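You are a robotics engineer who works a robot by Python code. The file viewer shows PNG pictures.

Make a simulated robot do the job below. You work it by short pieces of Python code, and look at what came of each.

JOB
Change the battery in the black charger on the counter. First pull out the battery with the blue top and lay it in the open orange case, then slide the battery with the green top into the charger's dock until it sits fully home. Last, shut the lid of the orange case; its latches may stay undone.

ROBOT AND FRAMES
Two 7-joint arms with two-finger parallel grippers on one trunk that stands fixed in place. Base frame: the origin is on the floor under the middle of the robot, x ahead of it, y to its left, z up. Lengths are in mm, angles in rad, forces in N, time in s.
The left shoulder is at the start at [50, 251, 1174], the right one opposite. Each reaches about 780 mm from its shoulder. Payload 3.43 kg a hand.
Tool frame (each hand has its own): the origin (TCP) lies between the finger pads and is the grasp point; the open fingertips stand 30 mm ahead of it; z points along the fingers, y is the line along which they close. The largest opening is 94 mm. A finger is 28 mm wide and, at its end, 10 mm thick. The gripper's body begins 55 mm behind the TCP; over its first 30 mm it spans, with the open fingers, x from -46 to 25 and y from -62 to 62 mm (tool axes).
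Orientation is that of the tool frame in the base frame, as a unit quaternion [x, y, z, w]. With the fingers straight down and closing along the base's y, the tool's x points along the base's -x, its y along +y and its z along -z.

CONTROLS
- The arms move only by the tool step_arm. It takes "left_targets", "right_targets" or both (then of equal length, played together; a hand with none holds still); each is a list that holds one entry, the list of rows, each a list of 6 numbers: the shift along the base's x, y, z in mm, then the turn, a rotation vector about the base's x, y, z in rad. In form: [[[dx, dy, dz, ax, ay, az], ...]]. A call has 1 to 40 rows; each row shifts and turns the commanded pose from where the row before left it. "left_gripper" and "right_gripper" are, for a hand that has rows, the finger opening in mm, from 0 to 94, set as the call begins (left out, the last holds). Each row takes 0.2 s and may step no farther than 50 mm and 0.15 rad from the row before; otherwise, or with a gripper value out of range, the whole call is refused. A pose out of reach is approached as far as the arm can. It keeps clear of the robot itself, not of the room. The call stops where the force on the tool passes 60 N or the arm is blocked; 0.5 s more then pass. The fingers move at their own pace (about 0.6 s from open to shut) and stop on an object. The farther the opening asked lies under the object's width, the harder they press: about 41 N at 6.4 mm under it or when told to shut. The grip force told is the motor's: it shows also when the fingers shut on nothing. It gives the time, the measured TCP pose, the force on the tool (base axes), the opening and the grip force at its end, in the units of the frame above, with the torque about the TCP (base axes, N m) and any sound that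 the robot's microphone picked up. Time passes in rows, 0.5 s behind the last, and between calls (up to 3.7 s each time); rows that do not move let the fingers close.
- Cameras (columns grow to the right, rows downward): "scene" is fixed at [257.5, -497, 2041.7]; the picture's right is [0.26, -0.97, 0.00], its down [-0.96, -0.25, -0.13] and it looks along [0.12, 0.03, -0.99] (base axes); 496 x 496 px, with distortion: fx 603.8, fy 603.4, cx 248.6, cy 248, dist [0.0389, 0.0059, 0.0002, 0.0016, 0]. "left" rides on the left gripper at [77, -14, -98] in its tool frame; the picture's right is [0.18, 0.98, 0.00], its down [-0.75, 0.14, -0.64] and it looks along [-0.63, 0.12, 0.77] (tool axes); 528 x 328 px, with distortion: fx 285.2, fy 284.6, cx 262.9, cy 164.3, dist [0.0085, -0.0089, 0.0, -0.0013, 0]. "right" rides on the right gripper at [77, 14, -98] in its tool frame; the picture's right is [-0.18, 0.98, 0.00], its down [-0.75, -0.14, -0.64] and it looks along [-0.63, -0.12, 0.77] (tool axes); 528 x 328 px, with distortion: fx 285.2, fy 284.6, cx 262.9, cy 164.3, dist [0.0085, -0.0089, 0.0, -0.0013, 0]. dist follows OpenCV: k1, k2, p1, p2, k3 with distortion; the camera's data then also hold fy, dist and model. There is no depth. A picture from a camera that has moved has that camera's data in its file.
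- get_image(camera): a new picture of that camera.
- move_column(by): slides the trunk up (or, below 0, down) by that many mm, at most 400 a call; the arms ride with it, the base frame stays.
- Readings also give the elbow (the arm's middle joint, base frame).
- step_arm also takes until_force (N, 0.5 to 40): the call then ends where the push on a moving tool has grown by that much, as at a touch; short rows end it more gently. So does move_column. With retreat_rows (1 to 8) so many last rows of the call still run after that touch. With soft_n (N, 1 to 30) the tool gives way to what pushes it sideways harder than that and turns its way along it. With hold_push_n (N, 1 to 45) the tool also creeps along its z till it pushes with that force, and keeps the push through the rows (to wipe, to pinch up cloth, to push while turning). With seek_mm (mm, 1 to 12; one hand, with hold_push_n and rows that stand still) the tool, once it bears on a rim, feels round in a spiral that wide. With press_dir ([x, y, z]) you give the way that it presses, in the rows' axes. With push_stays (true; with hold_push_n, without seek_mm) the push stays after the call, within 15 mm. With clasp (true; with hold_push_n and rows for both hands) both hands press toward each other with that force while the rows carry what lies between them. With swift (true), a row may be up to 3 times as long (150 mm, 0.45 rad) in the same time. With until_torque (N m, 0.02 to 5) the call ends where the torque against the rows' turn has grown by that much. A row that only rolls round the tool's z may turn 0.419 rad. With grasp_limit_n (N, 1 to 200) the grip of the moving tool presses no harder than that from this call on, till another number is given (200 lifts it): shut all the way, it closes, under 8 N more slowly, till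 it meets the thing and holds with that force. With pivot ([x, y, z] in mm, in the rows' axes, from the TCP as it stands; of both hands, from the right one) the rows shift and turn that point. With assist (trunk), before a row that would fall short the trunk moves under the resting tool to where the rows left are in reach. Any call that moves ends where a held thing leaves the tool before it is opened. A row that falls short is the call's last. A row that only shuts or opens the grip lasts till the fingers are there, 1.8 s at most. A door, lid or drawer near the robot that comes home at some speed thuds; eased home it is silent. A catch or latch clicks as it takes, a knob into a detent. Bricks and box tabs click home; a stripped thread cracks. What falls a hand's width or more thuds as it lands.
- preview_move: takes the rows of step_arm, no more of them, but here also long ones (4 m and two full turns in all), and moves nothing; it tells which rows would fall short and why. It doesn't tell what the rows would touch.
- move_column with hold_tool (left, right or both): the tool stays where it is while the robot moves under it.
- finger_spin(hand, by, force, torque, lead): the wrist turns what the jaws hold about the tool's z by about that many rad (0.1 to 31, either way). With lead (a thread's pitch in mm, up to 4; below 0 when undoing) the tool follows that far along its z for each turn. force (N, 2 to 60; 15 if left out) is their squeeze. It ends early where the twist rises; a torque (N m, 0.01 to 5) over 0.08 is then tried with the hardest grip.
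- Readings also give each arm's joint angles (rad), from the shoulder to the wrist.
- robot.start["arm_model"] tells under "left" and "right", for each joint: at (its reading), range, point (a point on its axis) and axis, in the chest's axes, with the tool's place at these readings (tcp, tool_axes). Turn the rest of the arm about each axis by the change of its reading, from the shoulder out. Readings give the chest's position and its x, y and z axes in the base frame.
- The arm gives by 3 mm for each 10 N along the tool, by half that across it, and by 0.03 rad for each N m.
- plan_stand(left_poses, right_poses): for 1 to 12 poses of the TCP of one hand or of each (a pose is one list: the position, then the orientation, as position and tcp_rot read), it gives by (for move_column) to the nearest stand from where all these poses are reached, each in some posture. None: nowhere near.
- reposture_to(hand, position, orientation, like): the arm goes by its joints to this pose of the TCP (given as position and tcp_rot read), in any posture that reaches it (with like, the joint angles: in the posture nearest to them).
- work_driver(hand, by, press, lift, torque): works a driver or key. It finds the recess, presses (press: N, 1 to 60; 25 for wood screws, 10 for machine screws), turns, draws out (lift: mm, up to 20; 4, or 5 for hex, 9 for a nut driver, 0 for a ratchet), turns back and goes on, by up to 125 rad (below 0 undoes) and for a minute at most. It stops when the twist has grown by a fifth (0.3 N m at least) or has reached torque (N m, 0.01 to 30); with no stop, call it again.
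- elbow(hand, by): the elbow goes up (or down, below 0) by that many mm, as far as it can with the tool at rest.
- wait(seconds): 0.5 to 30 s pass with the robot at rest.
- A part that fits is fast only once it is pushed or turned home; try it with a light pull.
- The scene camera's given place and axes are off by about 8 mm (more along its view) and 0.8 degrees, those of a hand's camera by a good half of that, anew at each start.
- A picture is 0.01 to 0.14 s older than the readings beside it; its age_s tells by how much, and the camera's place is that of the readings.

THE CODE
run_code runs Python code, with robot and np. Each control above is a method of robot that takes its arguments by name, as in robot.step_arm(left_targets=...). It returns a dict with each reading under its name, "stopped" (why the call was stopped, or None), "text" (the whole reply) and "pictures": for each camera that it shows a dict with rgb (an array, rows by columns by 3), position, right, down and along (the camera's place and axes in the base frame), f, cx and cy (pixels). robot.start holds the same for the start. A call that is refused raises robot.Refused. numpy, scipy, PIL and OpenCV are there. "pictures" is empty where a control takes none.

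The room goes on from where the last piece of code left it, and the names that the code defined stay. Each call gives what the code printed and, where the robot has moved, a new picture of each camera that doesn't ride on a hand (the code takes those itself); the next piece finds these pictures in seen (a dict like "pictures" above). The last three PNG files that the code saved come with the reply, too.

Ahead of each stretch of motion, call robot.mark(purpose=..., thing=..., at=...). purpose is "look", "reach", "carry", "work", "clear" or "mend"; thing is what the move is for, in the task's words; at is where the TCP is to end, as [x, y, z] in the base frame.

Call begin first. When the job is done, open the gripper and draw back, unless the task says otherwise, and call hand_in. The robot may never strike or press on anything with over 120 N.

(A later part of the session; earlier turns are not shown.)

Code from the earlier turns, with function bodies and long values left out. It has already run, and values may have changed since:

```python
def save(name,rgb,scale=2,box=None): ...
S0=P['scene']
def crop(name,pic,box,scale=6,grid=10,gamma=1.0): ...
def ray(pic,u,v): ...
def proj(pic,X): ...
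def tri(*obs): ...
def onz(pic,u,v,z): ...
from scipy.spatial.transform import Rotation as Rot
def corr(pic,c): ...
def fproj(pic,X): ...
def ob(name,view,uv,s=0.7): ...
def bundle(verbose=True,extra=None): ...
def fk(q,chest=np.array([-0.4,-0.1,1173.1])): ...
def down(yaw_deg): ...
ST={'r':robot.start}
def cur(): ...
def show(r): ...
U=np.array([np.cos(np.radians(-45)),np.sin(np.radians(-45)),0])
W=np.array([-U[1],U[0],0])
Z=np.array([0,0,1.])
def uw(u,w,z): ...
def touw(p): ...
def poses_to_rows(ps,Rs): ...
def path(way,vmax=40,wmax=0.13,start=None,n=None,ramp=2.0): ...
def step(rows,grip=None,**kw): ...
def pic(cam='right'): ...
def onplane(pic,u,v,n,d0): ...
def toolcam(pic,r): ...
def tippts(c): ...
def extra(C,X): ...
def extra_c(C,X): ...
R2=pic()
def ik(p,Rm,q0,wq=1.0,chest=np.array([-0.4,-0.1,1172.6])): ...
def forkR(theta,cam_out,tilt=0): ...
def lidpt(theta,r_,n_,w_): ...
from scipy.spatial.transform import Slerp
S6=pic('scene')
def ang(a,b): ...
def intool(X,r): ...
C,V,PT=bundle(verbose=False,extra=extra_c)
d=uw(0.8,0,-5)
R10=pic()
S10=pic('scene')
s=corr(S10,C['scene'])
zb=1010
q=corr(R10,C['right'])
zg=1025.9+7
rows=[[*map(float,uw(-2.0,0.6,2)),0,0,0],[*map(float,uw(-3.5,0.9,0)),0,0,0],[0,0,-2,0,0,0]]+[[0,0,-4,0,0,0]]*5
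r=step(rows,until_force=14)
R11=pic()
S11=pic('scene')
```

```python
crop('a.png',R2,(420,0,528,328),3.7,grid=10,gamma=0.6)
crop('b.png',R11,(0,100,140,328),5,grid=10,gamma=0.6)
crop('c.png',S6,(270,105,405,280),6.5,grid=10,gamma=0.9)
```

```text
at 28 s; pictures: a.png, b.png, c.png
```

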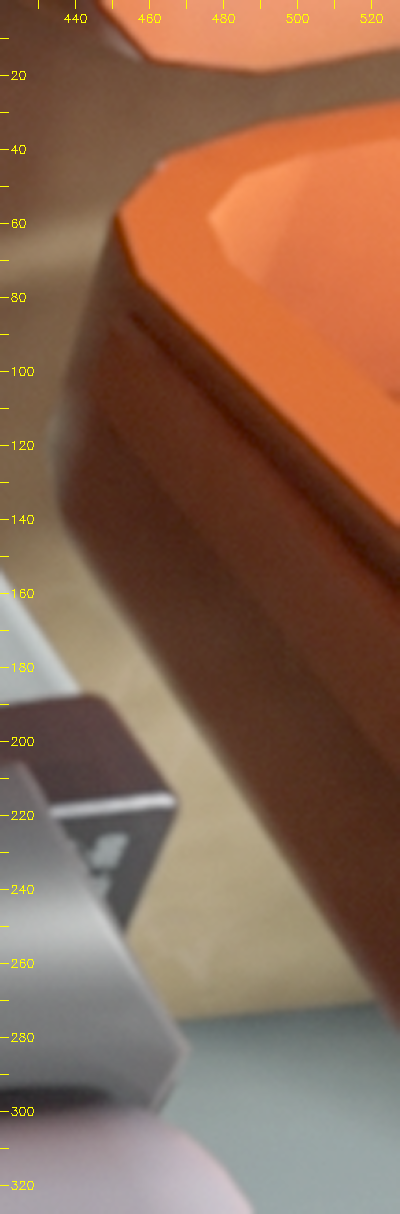

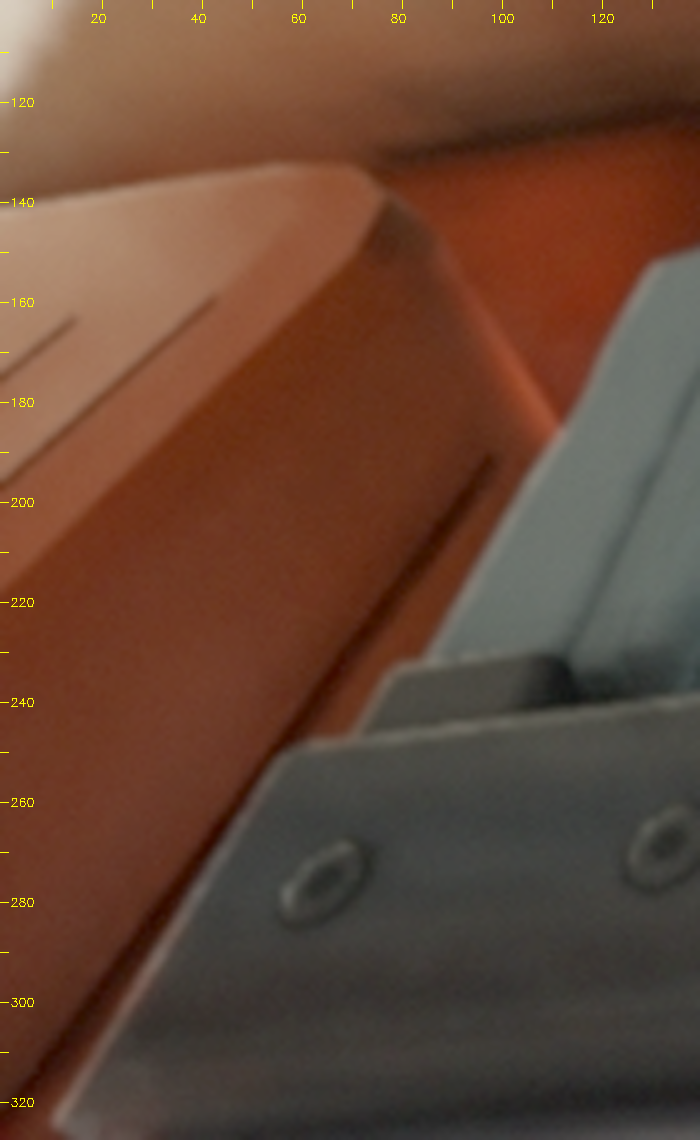

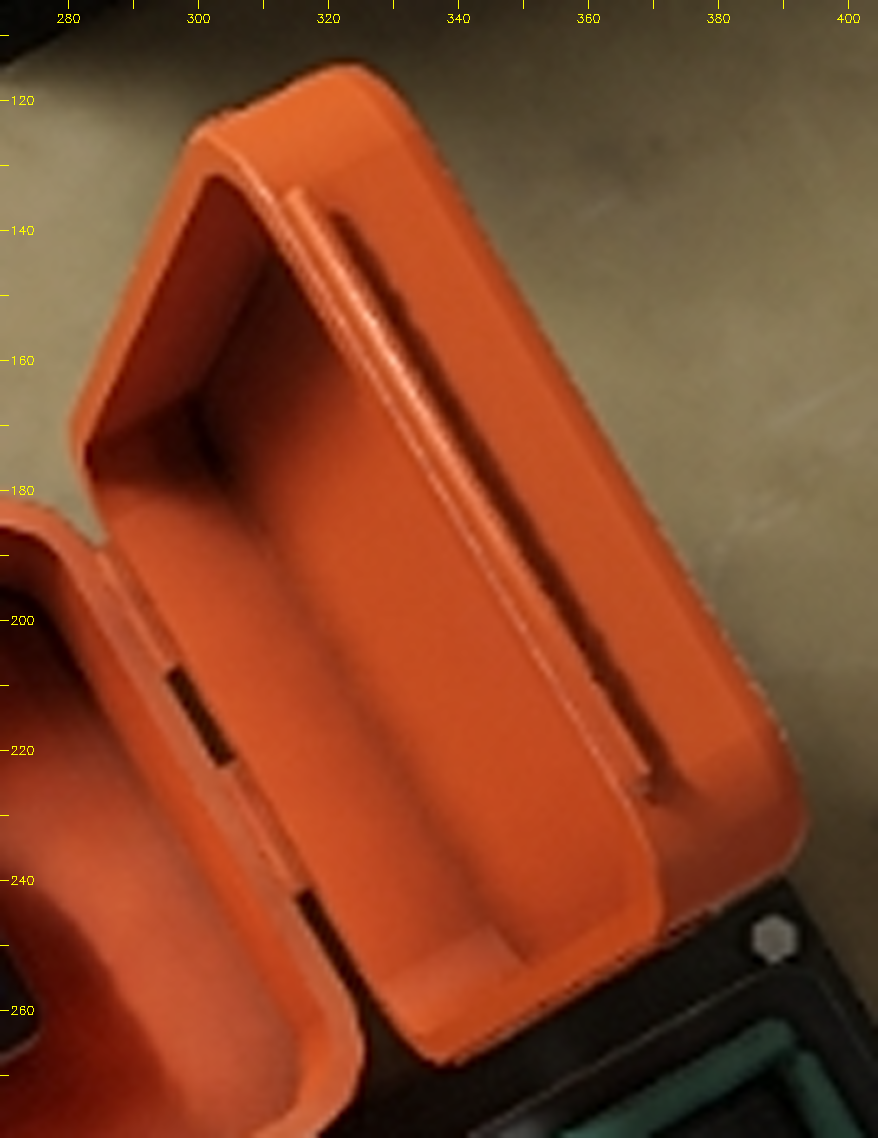

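```python
s=corr(S6,C['scene']);q2=V['R2'];q1=V['R1'];q11=corr(R11,C['right']);q9=V['R9']
print('lid rim vertices',touw(tri((q2,(451,58)),(q1,(366.5,57.5)))[0]),touw(tri((q2,(457,74)),(q1,(366.5,65)))[0]))
print('case rim vertices',touw(tri((q2,(459.5,15.5)),(q1,(374,38)))[0]),touw(tri((q2,(491,19)),(q1,(387,39)))[0]))
print('flange end',touw(tri((q2,(455,85)),(q11,(98,191)),(q9,(113,165)))[0]))
for w in (-165,-167):
    print('w',w)
    print(' rim R2',[touw(onplane(q2,*p,W,w)).round().tolist() for p in ((457,74),(528,143))],'R1',[touw(onplane(q1,*p,W,w)).round().tolist() for p in ((366.5,65),(395,109))])
    print(' flange R11',[touw(onplane(q11,*p,W,w)).round().tolist() for p in ((98,191),(5,318))])
    print(' top edge R11',[touw(onplane(q11,*p,W,w+2)).round().tolist() for p in ((72,148),(0,217))], 'R2',[touw(onplane(q2,*p,W,w+2)).round().tolist() for p in ((437,139),(528,279))])
    print(' chamfer R11',[touw(onplane(q11,*p,W,w+10)).round().tolist() for p in ((58,143),(0,196))])
for z in (1225,1235,1245):
    print(z,[touw(onz(s,*px,z)).round().tolist() for px in [(308,133),(335,176),(364,225),(360,162),(336,123),(388,213),(315,134),(369,224)]])
print('case rim',[touw(onz(s,*px,974)).round().tolist() for px in [(210,211),(270,307),(230,328),(300,292),(168,288),(160,272),(187,321),(284,193),(320,252)]])
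crop('a.png',S6,(125,225,345,350),5.5,grid=10,gamma=0.9)
```

```text
lid rim vertices [ 705.97541034 -162.49313832  996.5       ] [ 707.60175593 -165.53369748 1008.        ]
case rim vertices [ 697.91439303 -150.04805897  974.2       ] [ 698.83363185 -140.78496013  981.2       ]
flange end [ 715.66277324 -160.15968594 1002.5       ]
w -165
 rim R2 [[708.0, -165.0, 1007.0], [711.0, -165.0, 1047.0]] R1 [[709.0, -165.0, 1006.0], [713.0, -165.0, 1075.0]]
 flange R11 [[721.0, -165.0, 1009.0], [726.0, -165.0, 1074.0]]
 top edge R11 [[745.0, -163.0, 1003.0], [749.0, -163.0, 1049.0]] R2 [[742.0, -163.0, 1002.0], [750.0, -163.0, 1067.0]]
 chamfer R11 [[747.0, -155.0, 1000.0], [749.0, -155.0, 1038.0]]
w -167
 rim R2 [[706.0, -167.0, 1010.0], [709.0, -167.0, 1049.0]] R1 [[706.0, -167.0, 1013.0], [710.0, -167.0, 1079.0]]
 flange R11 [[722.0, -167.0, 1011.0], [727.0, -167.0, 1075.0]]
 top edge R11 [[746.0, -165.0, 1006.0], [750.0, -165.0, 1050.0]] R2 [[740.0, -165.0, 1005.0], [747.0, -165.0, 1068.0]]
 chamfer R11 [[748.0, -157.0, 1002.0], [750.0, -157.0, 1039.0]]
1225 [[729.0, 15.0, 1225.0], [731.0, -55.0, 1225.0], [731.0, -133.0, 1225.0], [771.0, -55.0, 1225.0], [770.0, 9.0, 1225.0], [768.0, -135.0, 1225.0], [737.0, 9.0, 1225.0], [738.0, -135.0, 1225.0]]
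1235 [[726.0, 13.0, 1235.0], [729.0, -57.0, 1235.0], [729.0, -134.0, 1235.0], [768.0, -56.0, 1235.0], [767.0, 7.0, 1235.0], [765.0, -135.0, 1235.0], [734.0, 7.0, 1235.0], [735.0, -136.0, 1235.0]]
1245 [[724.0, 11.0, 1245.0], [726.0, -58.0, 1245.0], [726.0, -134.0, 1245.0], [765.0, -58.0, 1245.0], [764.0, 4.0, 1245.0], [762.0, -136.0, 1245.0], [732.0, 5.0, 1245.0], [733.0, -136.0, 1245.0]]
case rim [[566.0, 33.0, 974.0], [576.0, -167.0, 974.0], [497.0, -165.0, 974.0], [634.0, -170.0, 974.0], [435.0, -51.0, 974.0], [436.0, -19.0, 974.0], [437.0, -118.0, 974.0], [697.0, -2.0, 974.0], [700.0, -126.0, 974.0]]
at 28 s; pictures: a.png
```

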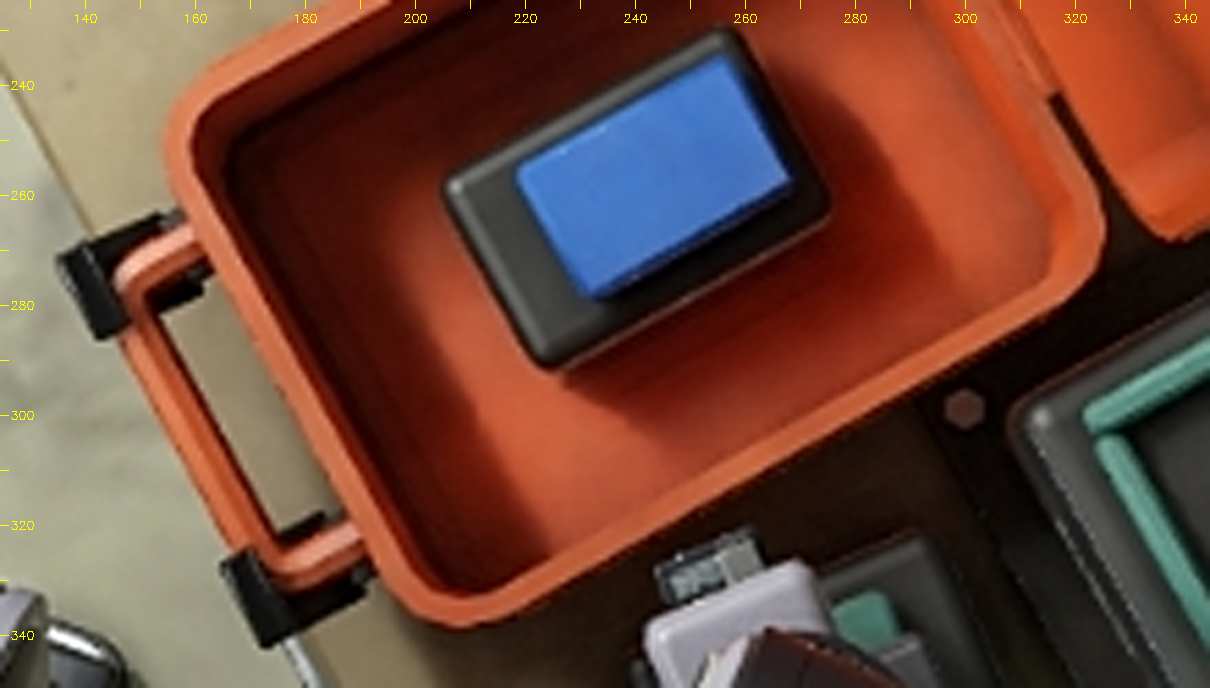

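```python
HU,HZ=703,978;WS=-166;RF=218
def lidaxes(theta):
    th=np.radians(theta);return -U*np.cos(th)+Z*np.sin(th),U*np.sin(th)+Z*np.cos(th)
def fork(theta,phi,wmid,nmid,r_=RF):
    """pose from the point midway between the fingertips"""
    Rr=forkR(theta,0,phi);return lidpt(theta,r_,nmid,wmid)-30*Rr.as_matrix()[:,2],Rr
def handcloud(g):
    pts=[]
    def box(x,y,z):
        for a in np.linspace(*x,4):
            for b in np.linspace(*y,4):
                for c in np.linspace(*z,5): pts.append((a,b,c))
    for s_ in (1,-1):
        box((-14,14),(s_*g/2,s_*(g/2+10)),(5,30));box((-14,14),(s_*g/2,s_*(g/2+16)),(-55,5))
    box((-46,25),(-62,62),(-85,-55));box((-50,45),(-50,50),(-220,-85));box((58,100),(-10,38),(-130,-82))
    return np.array(pts)
def boxdist(P,lo,hi): return np.linalg.norm(np.maximum(0,np.maximum(lo-P,P-hi)),axis=1).min()
def clear(p,Rr,g,theta=95):
    P=Rr.apply(handcloud(g))+p;Q=np.stack([P@U,P@W,P[:,2]],1)
    rad,nrm=lidaxes(theta);D=P-uw(HU,0,HZ);Lq=np.stack([D@rad,D@nrm,P@W],1)
    return dict(lid=boxdist(Lq,np.array([0,0,WS]),np.array([268,42,35])).round(),bat=boxdist(Q,np.array([672,-287,960]),np.array([788,-211,1024])).round(),case=boxdist(Q,np.array([436,WS,898]),np.array([702,35,976])).round(1),chg=boxdist(Q,np.array([640,-420,898]),np.array([820,-185,977])).round())
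p0,Ra=cur()
pre,Rb=fork(95,-12,-187,21)
sl=Slerp([0,1],Rot.concatenate([Ra,Rb]))
print(touw(pre))
way=[(uw(730,-248.5,1062),Ra),(uw(722,-254,1105),sl(0.15)),(uw(715,-252,1160),sl(0.5)),(uw(726,-236,1188),sl(0.85)),(pre,Rb)]
rows,P_,R_=path(way,vmax=35,wmax=0.145)
q=np.array(ST['r']['right_joint angles'])
for i in range(len(P_)):
    q,e=ik(P_[i],R_[i].as_matrix(),q);print(i,touw(P_[i]).round(),clear(P_[i],R_[i],86),q.round(2),round(e,1))
print(robot.preview_move(right_targets=[rows])['text'])
```

```text
[ 736.70642486 -216.34442802 1193.88379452]
0 [ 730. -248. 1014.] {'lid': np.float64(20.0), 'bat': np.float64(4.0), 'case': np.float64(33.2), 'chg': np.float64(7.0)} [-0.55  2.19 -0.45  1.03 -0.45  1.15  0.01] 0.0
1 [ 730. -248. 1026.] {'lid': np.float64(20.0), 'bat': np.float64(4.0), 'case': np.float64(38.1), 'chg': np.float64(19.0)} [-0.53  2.21 -0.46  1.03 -0.45  1.18  0.01] 0.0
2 [ 730. -248. 1055.] {'lid': np.float64(20.0), 'bat': np.float64(4.0), 'case': np.float64(59.1), 'chg': np.float64(48.0)} [-0.48  2.24 -0.47  1.   -0.45  1.24  0.  ] 0.0
3 [ 728. -250. 1080.] {'lid': np.float64(24.0), 'bat': np.float64(23.0), 'case': np.float64(84.1), 'chg': np.float64(68.0)} [-0.5   2.22 -0.44  0.87 -0.39  1.41  0.02] 0.0
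4 [ 724. -253. 1097.] {'lid': np.float64(27.0), 'bat': np.float64(36.0), 'case': np.float64(105.3), 'chg': np.float64(81.0)} [-0.55  2.18 -0.39  0.71 -0.32  1.58  0.05] 0.0
5 [ 721. -254. 1110.] {'lid': np.float64(27.0), 'bat': np.float64(46.0), 'case': np.float64(123.2), 'chg': np.float64(91.0)} [-0.67  2.14 -0.32  0.52 -0.23  1.75  0.09] 0.0
6 [ 719. -254. 1122.] {'lid': np.float64(26.0), 'bat': np.float64(54.0), 'case': np.float64(137.9), 'chg': np.float64(100.0)} [-0.98  2.09 -0.16  0.15 -0.05  2.01  0.14] 0.9
7 [ 718. -254. 1133.] {'lid': np.float64(25.0), 'bat': np.float64(62.0), 'case': np.float64(150.1), 'chg': np.float64(109.0)} [-0.85  2.08 -0.23  0.25  0.    2.01  0.26] 10.1
8 [ 716. -253. 1143.] {'lid': np.float64(26.0), 'bat': np.float64(71.0), 'case': np.float64(161.1), 'chg': np.float64(118.0)} [-0.74  2.05 -0.23  0.32  0.    2.01  0.38] 18.1
9 [ 715. -253. 1151.] {'lid': np.float64(26.0), 'bat': np.float64(79.0), 'case': np.float64(166.3), 'chg': np.float64(126.0)} [-0.66  2.01 -0.2   0.37  0.    2.01  0.52] 24.2
10 [ 715. -252. 1159.] {'lid': np.float64(28.0), 'bat': np.float64(87.0), 'case': np.float64(168.9), 'chg': np.float64(134.0)} [-0.59  1.97 -0.15  0.39  0.    2.01  0.67] 27.7
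11 [ 715. -251. 1165.] {'lid': np.float64(30.0), 'bat': np.float64(96.0), 'case': np.float64(171.7), 'chg': np.float64(143.0)} [-0.55  1.92 -0.07  0.4   0.    2.01  0.81] 28.5
12 [ 717. -249. 1171.] {'lid': np.float64(32.0), 'bat': np.float64(104.0), 'case': np.float64(174.3), 'chg': np.float64(144.0)} [-0.55  1.87  0.04  0.38  0.    2.01  0.96] 26.6
13 [ 718. -247. 1176.] {'lid': np.float64(33.0), 'bat': np.float64(113.0), 'case': np.float64(177.6), 'chg': np.float64(138.0)} [-0.62  1.83  0.22  0.34  0.    2.01  1.1 ] 21.9
14 [ 721. -243. 1181.] {'lid': np.float64(35.0), 'bat': np.float64(111.0), 'case': np.float64(181.9), 'chg': np.float64(132.0)} [-0.76  1.81  0.45  0.28  0.01  2.01  1.24] 14.9
15 [ 724. -239. 1185.] {'lid': np.float64(37.0), 'bat': np.float64(100.0), 'case': np.float64(187.1), 'chg': np.float64(128.0)} [-0.96  1.8   0.7   0.2   0.04  2.01  1.36] 6.1
16 [ 727. -235. 1189.] {'lid': np.float64(38.0), 'bat': np.float64(90.0), 'case': np.float64(193.1), 'chg': np.float64(125.0)} [-0.77  1.71  0.72  0.38 -0.08  1.86  1.5 ] 0.0
17 [ 731. -228. 1191.] {'lid': np.float64(37.0), 'bat': np.float64(81.0), 'case': np.float64(193.7), 'chg': np.float64(123.0)} [-0.63  1.55  0.91  0.63 -0.33  1.67  1.7 ] 0.0
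18 [ 735. -220. 1193.] {'lid': np.float64(29.0), 'bat': np.float64(75.0), 'case': np.float64(179.4), 'chg': np.float64(119.0)} [-0.61  1.45  1.    0.79 -0.4   1.52  1.83] 0.0
19 [ 737. -216. 1194.] {'lid': np.float64(24.0), 'bat': np.float64(72.0), 'case': np.float64(173.7), 'chg': np.float64(118.0)} [-0.61  1.42  1.02  0.85 -0.41  1.46  1.87] 0.0
right hand would fall short: row 7, 8, 9, 10, 11, 12, 13, 14, 15, 16, 17, 18 (row 7: joint 6 at its end (1 is at the shoulder); short by 10.0 mm and 0.14 rad; another posture of the arm reaches the last pose; with assist the robot looks for a place from which the rows are in reach)
at 28 s; pictures: scene
```

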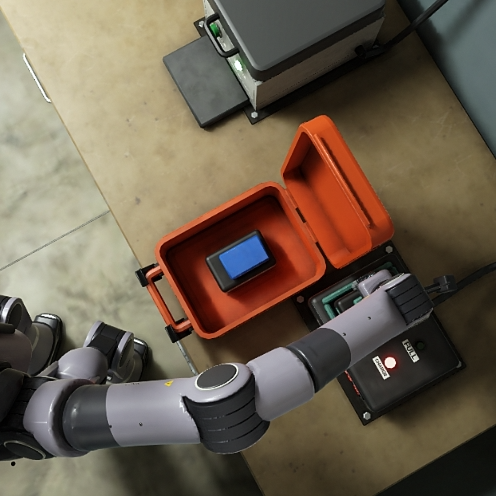

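```python
q0=np.array(ST['r']['right_joint angles'])
pl=uw(727,-249,1068)
q1,_=ik(pl,Ra.as_matrix(),q0)
q2,e=ik(pre,Rb.as_matrix(),q1,wq=3);q2,e=ik(pre,Rb.as_matrix(),q2);print(q1.round(2),q2.round(2),e,fk(q2)[2][3].round())
way=[(pl,Ra)]
for t in np.linspace(0,1,9)[1:]:
    q=q1+(q2-q1)*t;p,Rm,pts=fk(q);Rr=Rot.from_matrix(Rm)
    print(round(t,2),touw(p).round(),touw(Rm[:,2]).round(2),clear(p,Rr,86),'wrist',touw(pts[5]).round(),np.degrees((Rr*way[-1][1].inv()).magnitude()).round())
    way.append((p,Rr))
```

```text
[-0.45  2.25 -0.49  1.01 -0.45  1.27  0.  ] [ 0.12  1.88 -0.76  0.85  0.66  1.52  1.43] 1.565574959030018e-05 [  55. -539. 1251.]
0.12 [ 723. -241. 1074.] [ 0.    0.19 -0.98] {'lid': np.float64(14.0), 'bat': np.float64(10.0), 'case': np.float64(82.3), 'chg': np.float64(57.0)} wrist [ 723. -276. 1260.] 18.0
0.25 [ 722. -231. 1082.] [ 0.02  0.37 -0.93] {'lid': np.float64(5.0), 'bat': np.float64(11.0), 'case': np.float64(99.9), 'chg': np.float64(58.0)} wrist [ 719. -301. 1259.] 18.0
0.38 [ 722. -222. 1095.] [ 0.04  0.54 -0.84] {'lid': np.float64(0.0), 'bat': np.float64(18.0), 'case': np.float64(98.6), 'chg': np.float64(65.0)} wrist [ 714. -324. 1255.] 18.0
0.5 [ 724. -214. 1110.] [ 0.08  0.69 -0.72] {'lid': np.float64(1.0), 'bat': np.float64(34.0), 'case': np.float64(99.2), 'chg': np.float64(81.0)} wrist [ 710. -345. 1247.] 17.0
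0.62 [ 727. -209. 1129.] [ 0.11  0.81 -0.57] {'lid': np.float64(7.0), 'bat': np.float64(58.0), 'case': np.float64(110.5), 'chg': np.float64(104.0)} wrist [ 705. -364. 1238.] 17.0
0.75 [ 730. -208. 1150.] [ 0.15  0.9  -0.4 ] {'lid': np.float64(16.0), 'bat': np.float64(71.0), 'case': np.float64(136.4), 'chg': np.float64(108.0)} wrist [ 702. -379. 1226.] 17.0
0.88 [ 734. -210. 1172.] [ 0.18  0.96 -0.21] {'lid': np.float64(23.0), 'bat': np.float64(67.0), 'case': np.float64(170.7), 'chg': np.float64(111.0)} wrist [ 699. -392. 1213.] 16.0
1.0 [ 737. -216. 1194.] [ 0.21  0.98 -0.02] {'lid': np.float64(24.0), 'bat': np.float64(72.0), 'case': np.float64(174.0), 'chg': np.float64(118.0)} wrist [ 697. -402. 1198.] 16.0
at 28 s; pictures: none, as the robot has not moved
```

```python
way2=[(uw(729,-248.5,1062),Ra)]
for t,(p,Rr) in zip(np.linspace(0,1,9)[1:],way[1:]):
    b=np.sin(np.pi*t**0.85)
    way2.append((p+uw(-22*b,-30*b,26*b),Rr))
rowsA,P_,R_=path(way2,vmax=35,wmax=0.145)
q=q0.copy()
for i in range(len(P_)):
    q,e=ik(P_[i],R_[i].as_matrix(),q);print(i,touw(P_[i]).round(),{k:float(v) for k,v in clear(P_[i],R_[i],86).items()},q.round(2),round(e,1))
print(np.linalg.norm(np.array(rowsA)[:,3:],axis=1).max())
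def lower(theta,phi,ins,g,r_=RF):
    """pose with the lid resting on the lower finger, whose tip is ins under the lid's side"""
    ph=np.radians(phi);En=-ins*np.tan(ph)
    return fork(theta,phi,WS+ins+g/2*np.sin(ph),En+g/2*np.cos(ph),r_)
seq=[(pre,Rb),fork(95,-8,-139,21),fork(80,-3,-141,21),lower(60,0,24,54),lower(45,10,22,94),lower(30,22,19,94),lower(15,36,14,94),lower(5,45,10,94)]
rest=poses_to_rows([s_[0] for s_ in seq],[s_[1] for s_ in seq])
for s_ in seq:
    q,e=ik(s_[0],s_[1].as_matrix(),q);print(touw(s_[0]).round(),q.round(2),round(e,1),fk(q)[2][3].round())
print(len(rowsA),robot.preview_move(right_targets=[rowsA+rest])['text'])
```

```text
0 [ 730. -248. 1014.] {'lid': 20.0, 'bat': 4.0, 'case': 33.2, 'chg': 7.0} [-0.55  2.19 -0.45  1.03 -0.45  1.15  0.01] 0.0
1 [ 730. -248. 1026.] {'lid': 20.0, 'bat': 4.0, 'case': 38.0, 'chg': 19.0} [-0.53  2.21 -0.46  1.03 -0.45  1.18  0.01] 0.0
2 [ 729. -248. 1055.] {'lid': 20.0, 'bat': 4.0, 'case': 58.6, 'chg': 48.0} [-0.48  2.24 -0.48  1.01 -0.45  1.24  0.  ] 0.0
3 [ 725. -251. 1073.] {'lid': 25.0, 'bat': 17.0, 'case': 77.7, 'chg': 63.0} [-0.41  2.23 -0.51  0.99 -0.4   1.3   0.06] 0.0
4 [ 715. -255. 1083.] {'lid': 28.0, 'bat': 24.0, 'case': 91.0, 'chg': 68.0} [-0.32  2.22 -0.57  1.01 -0.35  1.31  0.13] 0.0
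5 [ 710. -256. 1091.] {'lid': 30.0, 'bat': 28.0, 'case': 103.4, 'chg': 73.0} [-0.25  2.21 -0.62  1.02 -0.3   1.33  0.21] 0.0
6 [ 706. -256. 1099.] {'lid': 29.0, 'bat': 31.0, 'case': 114.7, 'chg': 76.0} [-0.19  2.19 -0.65  1.01 -0.24  1.36  0.28] 0.0
7 [ 703. -256. 1106.] {'lid': 29.0, 'bat': 34.0, 'case': 125.8, 'chg': 80.0} [-0.14  2.18 -0.69  1.   -0.18  1.38  0.36] 0.0
8 [ 701. -254. 1113.] {'lid': 29.0, 'bat': 38.0, 'case': 136.9, 'chg': 85.0} [-0.1   2.16 -0.71  0.99 -0.12  1.41  0.44] 0.0
9 [ 701. -251. 1121.] {'lid': 29.0, 'bat': 44.0, 'case': 136.8, 'chg': 91.0} [-0.05  2.15 -0.74  0.98 -0.05  1.42  0.53] 0.0
10 [ 701. -248. 1128.] {'lid': 29.0, 'bat': 51.0, 'case': 137.6, 'chg': 98.0} [-0.02  2.12 -0.76  0.96  0.01  1.45  0.62] 0.0
11 [ 702. -244. 1136.] {'lid': 29.0, 'bat': 59.0, 'case': 137.5, 'chg': 106.0} [ 0.01  2.11 -0.78  0.96  0.08  1.46  0.71] 0.0
12 [ 705. -240. 1143.] {'lid': 29.0, 'bat': 68.0, 'case': 137.7, 'chg': 115.0} [ 0.04  2.08 -0.79  0.94  0.14  1.48  0.8 ] 0.0
13 [ 708. -236. 1150.] {'lid': 29.0, 'bat': 78.0, 'case': 140.3, 'chg': 125.0} [ 0.07  2.06 -0.8   0.93  0.21  1.48  0.89] 0.0
14 [ 711. -231. 1158.] {'lid': 29.0, 'bat': 89.0, 'case': 146.0, 'chg': 130.0} [ 0.09  2.03 -0.8   0.91  0.28  1.49  0.98] 0.0
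15 [ 716. -227. 1165.] {'lid': 29.0, 'bat': 97.0, 'case': 154.1, 'chg': 125.0} [ 0.11  2.01 -0.8   0.9   0.34  1.5   1.07] 0.0
16 [ 720. -224. 1172.] {'lid': 29.0, 'bat': 87.0, 'case': 164.8, 'chg': 122.0} [ 0.12  1.97 -0.79  0.89  0.41  1.5   1.16] 0.0
17 [ 725. -220. 1179.] {'lid': 30.0, 'bat': 80.0, 'case': 177.2, 'chg': 120.0} [ 0.14  1.94 -0.79  0.88  0.47  1.5   1.25] 0.0
18 [ 730. -218. 1186.] {'lid': 31.0, 'bat': 75.0, 'case': 184.3, 'chg': 120.0} [ 0.15  1.9  -0.77  0.86  0.53  1.51  1.35] 0.0
19 [ 735. -217. 1192.] {'lid': 26.0, 'bat': 74.0, 'case': 176.7, 'chg': 119.0} [ 0.17  1.87 -0.76  0.85  0.58  1.5   1.42] 0.0
20 [ 737. -216. 1194.] {'lid': 24.0, 'bat': 72.0, 'case': 174.0, 'chg': 118.0} [ 0.17  1.86 -0.76  0.85  0.6   1.5   1.45] 0.0
0.14044911097000595
[ 737. -216. 1194.] [ 0.17  1.86 -0.76  0.85  0.6   1.5   1.45] 0.0 [  51. -540. 1246.]
[ 739. -169. 1194.] [ 0.03  1.84 -0.53  0.9   0.54  1.44  1.46] 0.0 [  65. -541. 1243.]
[ 684. -171. 1196.] [ 0.29  1.98 -0.9   1.16  0.65  1.49  1.07] 0.0 [  31. -531. 1276.]
[ 617. -172. 1180.] [ 0.5   2.13 -1.17  1.48  0.65  1.48  0.58] 0.0 [ -12. -514. 1301.]
[ 583. -165. 1166.] [ 0.54  2.17 -1.17  1.55  0.48  1.5   0.34] 0.0 [ -22. -507. 1308.]
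[ 538. -157. 1128.] [ 0.57  2.26 -1.2   1.74  0.28  1.38  0.07] 0.0 [ -39. -493. 1324.]
[ 504. -149. 1078.] [ 0.57  2.35 -1.21  1.97  0.07  1.11 -0.13] 0.0 [ -51. -475. 1343.]
[ 490. -144. 1041.] [ 0.55  2.4  -1.22  2.13 -0.05  0.85 -0.22] 0.0 [ -53. -466. 1354.]
20 every row is in reach
at 28 s; pictures: scene
```

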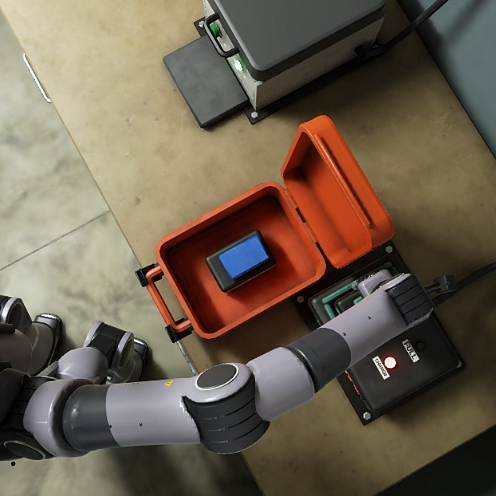

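```python
robot.mark(purpose='clear',thing='battery with the green top',at=uw(729,-248.5,1062).round().tolist())
r=step([[0]*6]*3,grip=88)
R12=pic()
robot.mark(purpose='reach',thing='lid of the orange case',at=fork(95,-8,-139,21)[0].round().tolist())
r=step(rowsA)
R13=pic();ST['r13']=r;S13=pic('scene')
crop('a.png',R13,(0,0,528,328),2.4,grid=20,gamma=0.8)
crop('b.png',S13,(270,150,480,410),4.5,gamma=0.7)
crop('c.png',R12,(0,0,528,328),1.6,grid=20,gamma=0.8)
```

```text
t 29.3 stopped None pos [ 341.  -691.9 1014.6] uw 730.4 -248.1 z-axis [ 0. -0. -1.] heading 135.6
  F [-0.1, -0.3, -0.4] T [0.02, 0.0, -0.03] gap 88.0 grip 0.1 q [-0.552, 2.192, -0.447, 1.028, -0.45, 1.157, 0.007] elbow [154.6, -497.8, 1306.7] chest [-0.0, -1.2, 1173.6]
  > right joints allow a turn about the tool's z of: [3.491, -3.142]
t 33.8 stopped None pos [ 367.  -674.4 1192.2] uw 736.4 -217.4 z-axis [ 0.839  0.544 -0.018] heading -45.3
  F [0.3, 0.3, 0.2] T [0.0, -0.02, 0.02] gap 88.0 grip 0.1 q [0.208, 1.864, -0.787, 0.857, 0.599, 1.497, 1.449] elbow [49.6, -539.1, 1248.3] chest [-0.2, -0.6, 1171.1]
  > right joints allow a turn about the tool's z of: [1.571, -4.712]
at 34 s; pictures: scene, a.png, b.png, c.png
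```

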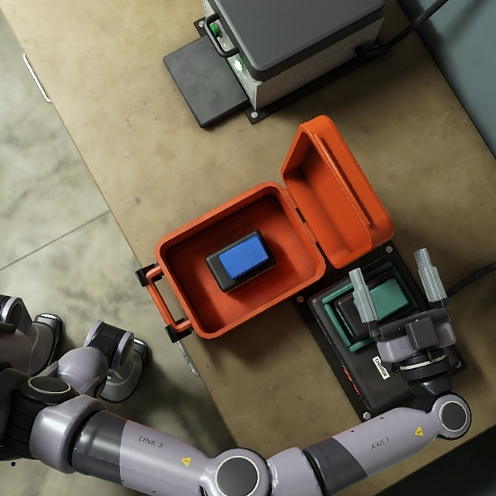

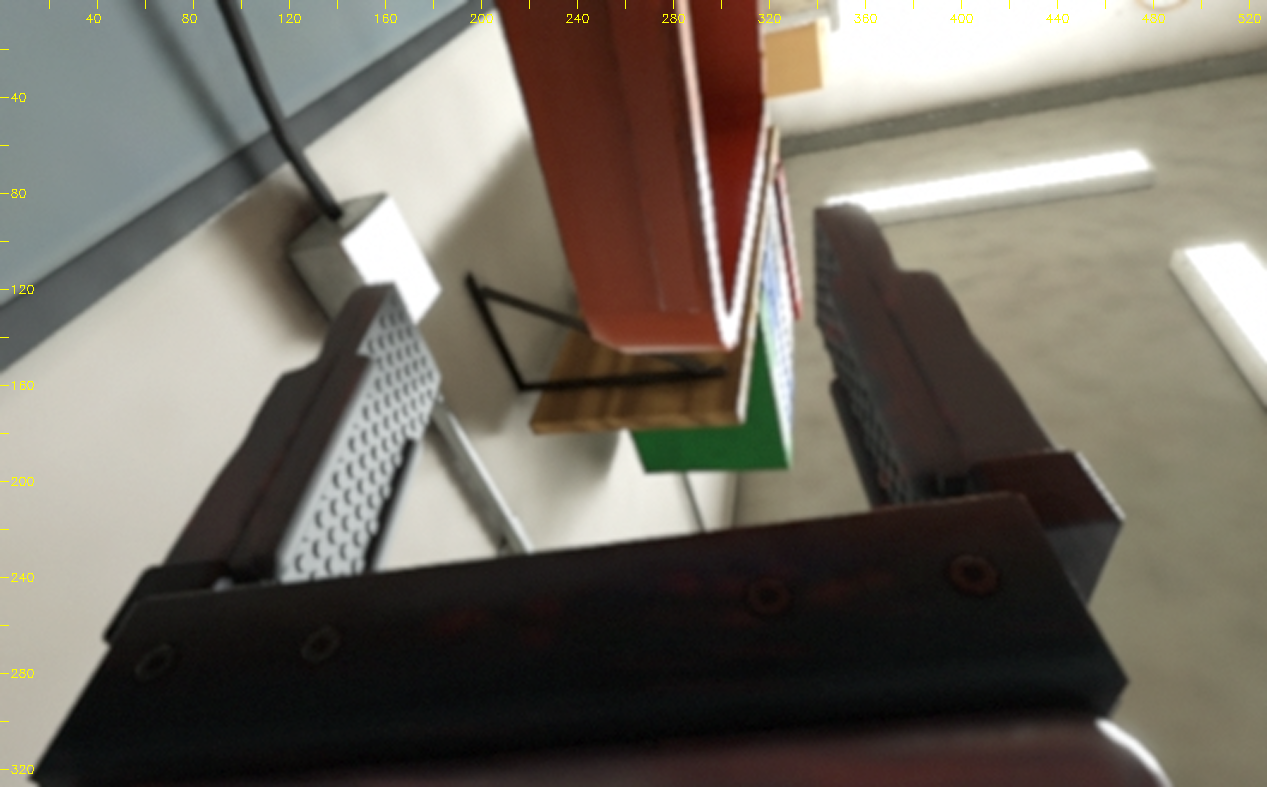

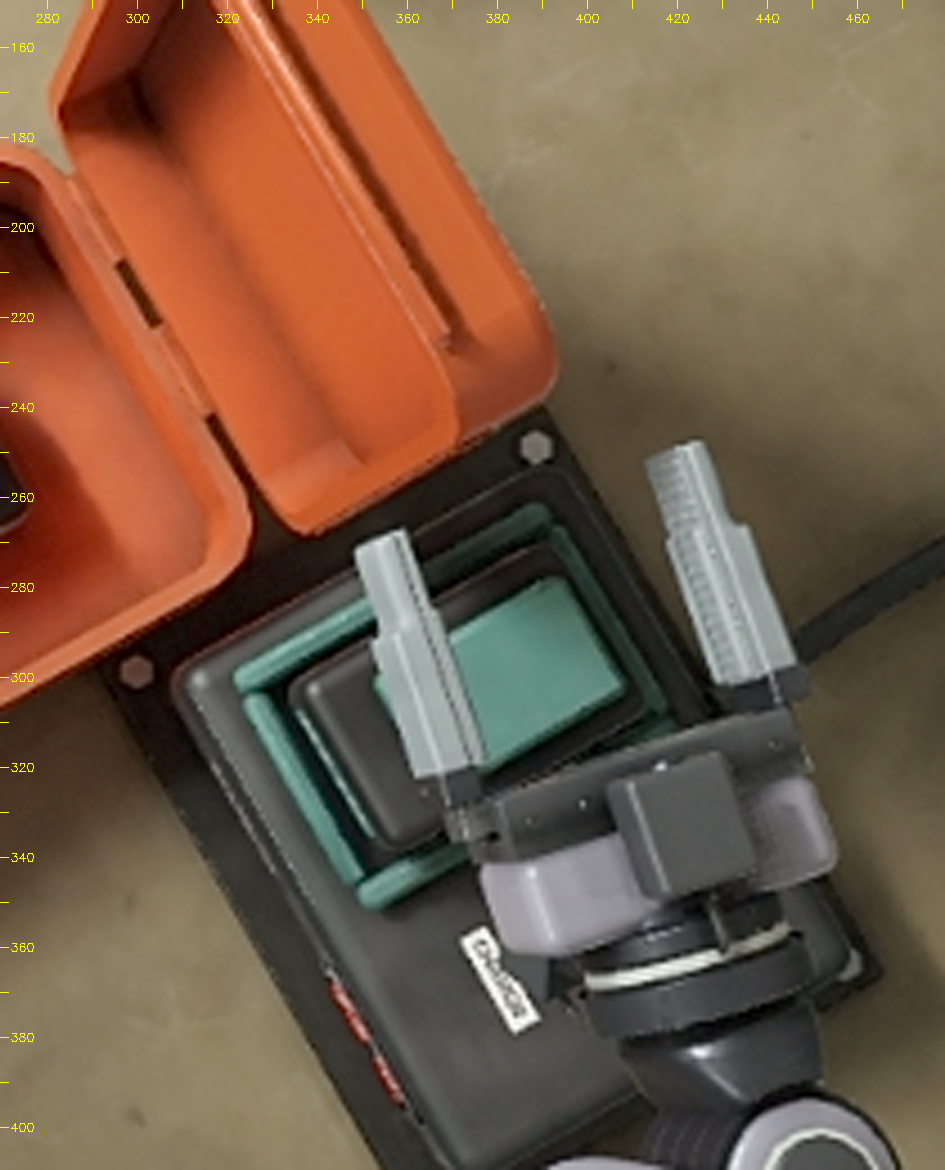

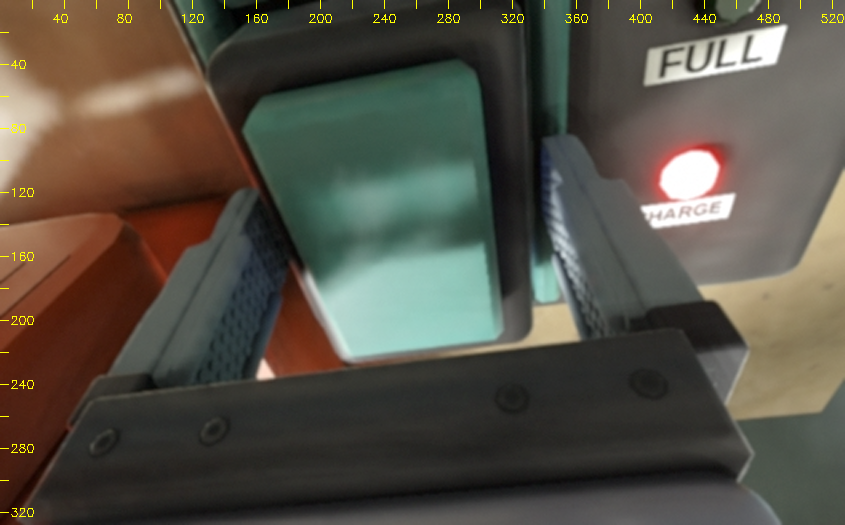

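```python
q=corr(R13,C['right'])
def lidco(X,theta=95):
    rad,nrm=lidaxes(theta);D=X-uw(HU,0,HZ);return np.array([D@rad,D@nrm,X@W]).round(1)
for nm,px,w in [('rim',(282,0),-166),('rim',(298.5,128),-166),('back',(206,0),-163),('back',(243,128),-163),('flange',(250,0),-166),('flange',(275,128),-166)]:
    print(nm,lidco(onplane(q,*px,W,w)))
s=corr(S13,C['scene'])
print('tri rim corner',lidco(tri((q,(298.5,129)),(s,(371,249)))[0]),'back corner',lidco(tri((q,(243,129)),(s,(392.5,237)))[0]))
# fingertips in the scene picture as a check of the calibration
p,Rr=cur()
print(fproj(s,Rr.apply([[-14,44,30],[-14,-44,30],[14,44,30],[14,-44,30]])+p).round(1))
crop('a.png',R13,(190,0,350,160),7,grid=10,gamma=0.7)
```

```text
rim [ 166.2    2.3 -166. ]
rim [ 235.5    2.1 -166. ]
back [ 161.5   39.5 -163. ]
back [ 235.9   38.6 -163. ]
flange [ 164.   17. -166.]
flange [ 234.9   16.6 -166. ]
tri rim corner [ 236.3    2.1 -166. ] back corner [ 234.8   37.7 -165.9]
[[359.6 266.2]
 [419.1 248.3]
 [354.6 268.7]
 [412.2 251.4]]
at 34 s; pictures: a.png
```

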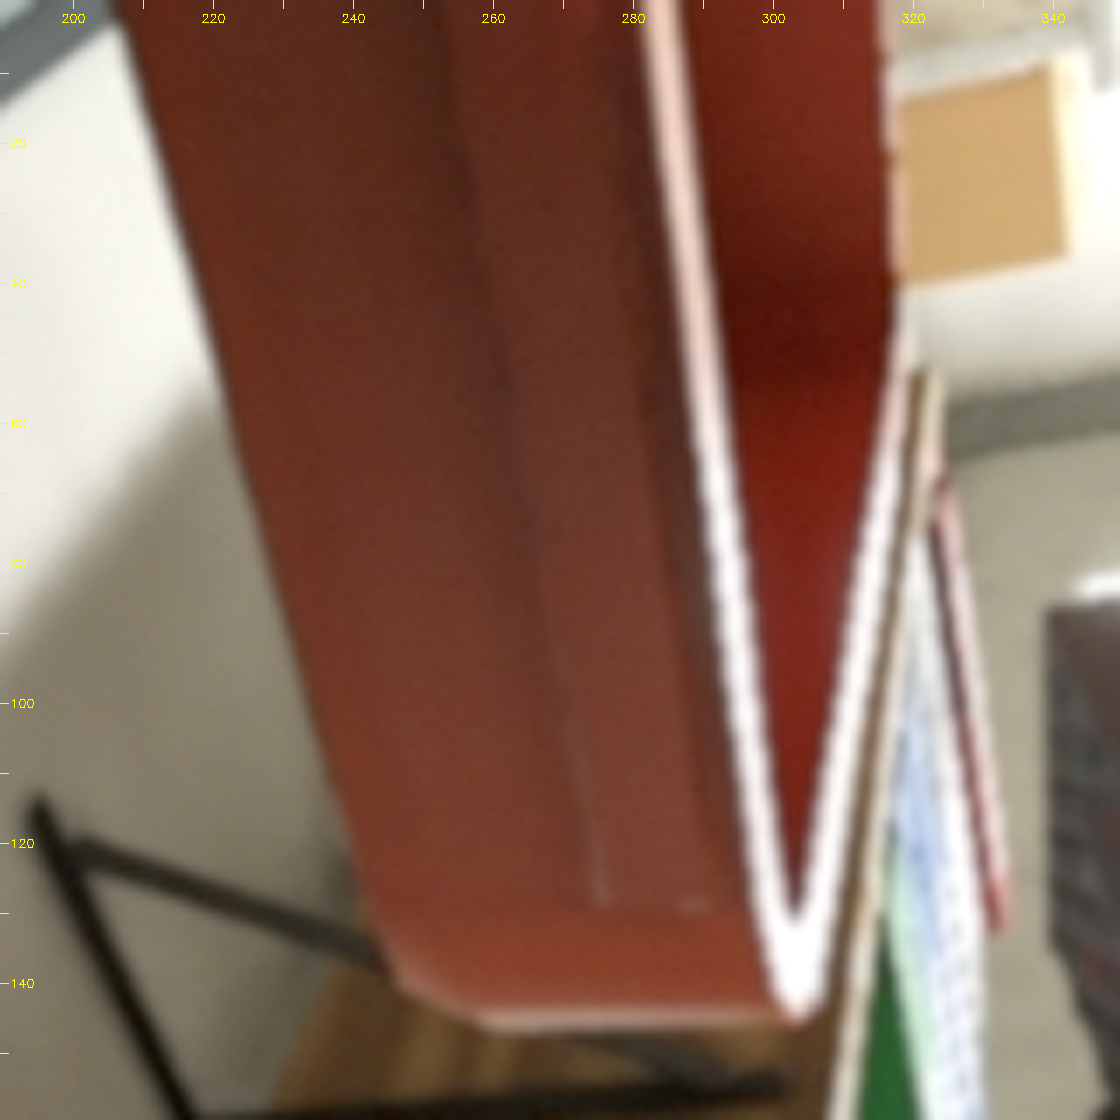

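```python
robot.mark(purpose='work',thing='lid of the orange case',at=lower(5,45,10,94)[0].round().tolist())
seq=[(pre,Rb),fork(95,-10,-178,21.5),fork(95,-7,-162,21.5),fork(95,-5,-147,21.5),fork(94,-3,-141,21.5),fork(92,-2,-140,21.5),fork(89,-1,-140,21.5),fork(85.5,0,-140,21.5),fork(83,0,-140,21.5)]
rows=poses_to_rows([s_[0] for s_ in seq],[s_[1] for s_ in seq]);LAST=seq[-1]
r=step(rows,grip=58)
R14=pic();ST['r14']=r;S14=pic('scene')
crop('a.png',R14,(0,0,528,328),2.4,grid=20,gamma=0.8)
crop('b.png',S14,(120,90,480,410),3,gamma=0.8)
```

```text
t 35.9 stopped None pos [ 372.  -612.3 1198.7] uw 696.0 -169.9 z-axis [0.707 0.707 0.005] heading 137.2
  F [0.1, -0.3, -0.1] T [0.01, 0.0, 0.0] gap 57.7 grip 0.5 q [0.281, 1.871, -0.745, 1.018, 0.503, 1.545, 1.243] elbow [42.7, -538.6, 1246.8] chest [-0.1, -0.6, 1171.1]
  > right joints allow a turn about the tool's z of: [1.92, -4.363]
at 36 s; pictures: scene, a.png, b.png
```

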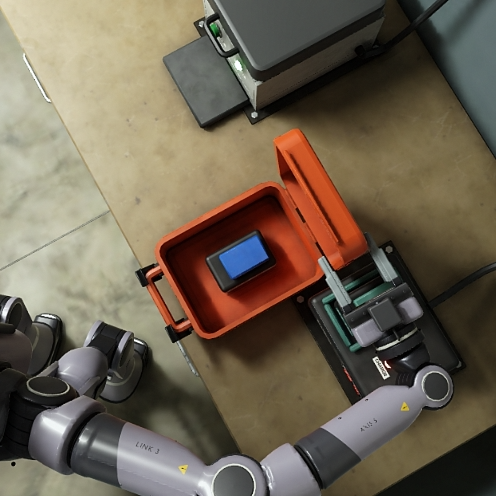

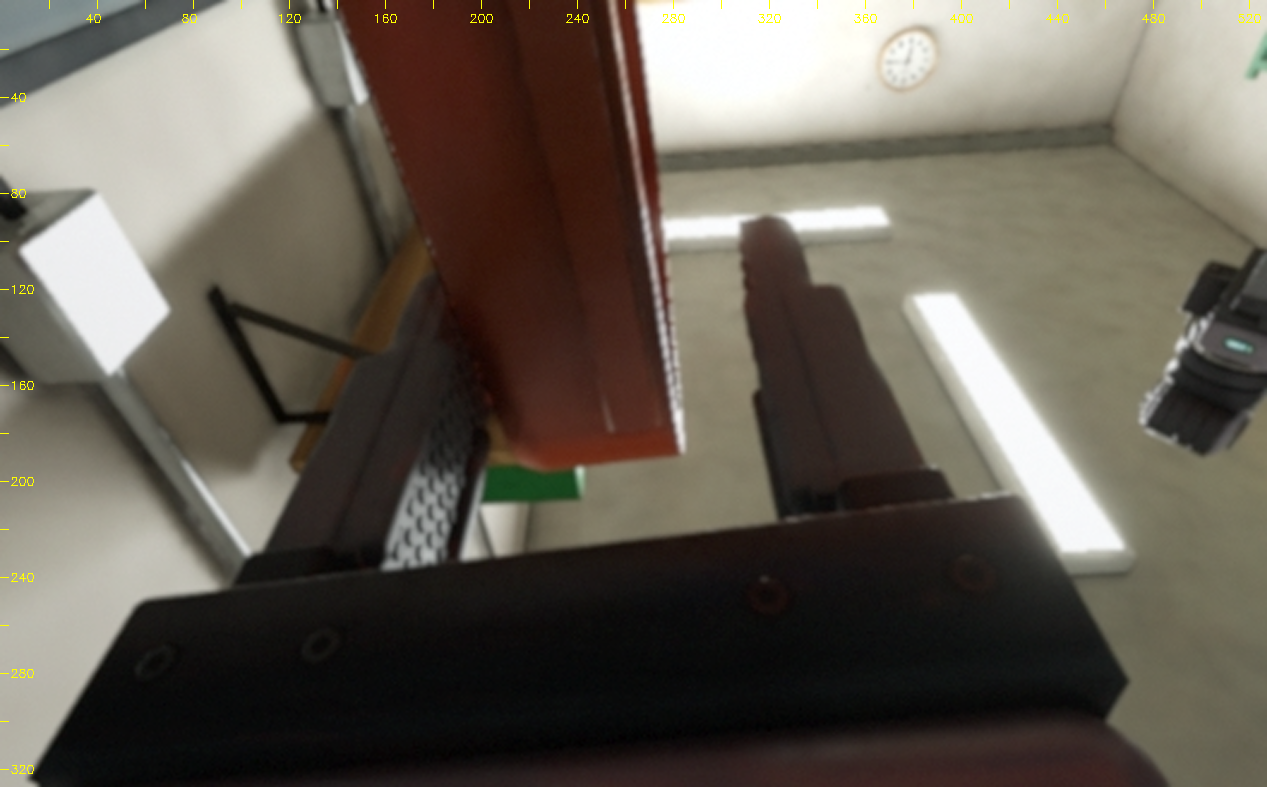

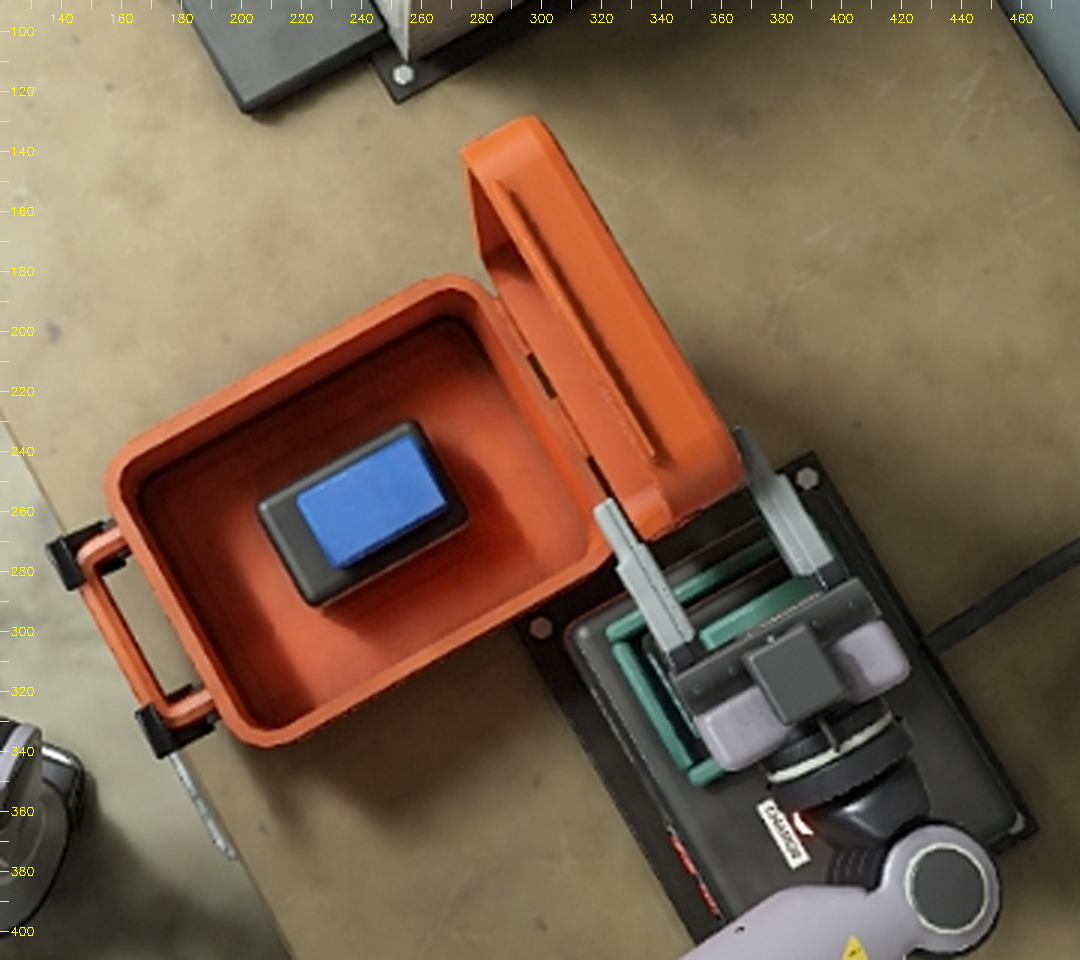

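```python
ths=[81,77.5,73,68,63,58,53.5,50]
seq=[LAST]+[fork(t,0,-140,22) for t in ths]
rows=poses_to_rows([s_[0] for s_ in seq],[s_[1] for s_ in seq]);LAST=seq[-1]
r=step(rows,grip=50)
R15=pic();ST['r15']=r;S15=pic('scene')
crop('a.png',R15,(0,0,528,328),2.4,grid=20,gamma=0.8)
crop('b.png',S15,(120,90,480,410),3,gamma=0.8)
```

```text
t 38.2 stopped None pos [ 288.3 -529.3 1158.6] uw 578.1 -170.4 z-axis [0.708 0.706 0.001] heading 135.0
  F [-0.3, 1.4, -2.4] T [-0.04, 0.0, 0.03] gap 49.8 grip 0.4 q [0.686, 2.189, -1.337, 1.66, 0.583, 1.414, 0.339] elbow [-41.9, -506.3, 1295.9] chest [-0.3, -0.6, 1171.1]
  > right joints allow a turn about the tool's z of: [3.142, -4.538]
at 38 s; pictures: scene, a.png, b.png
```

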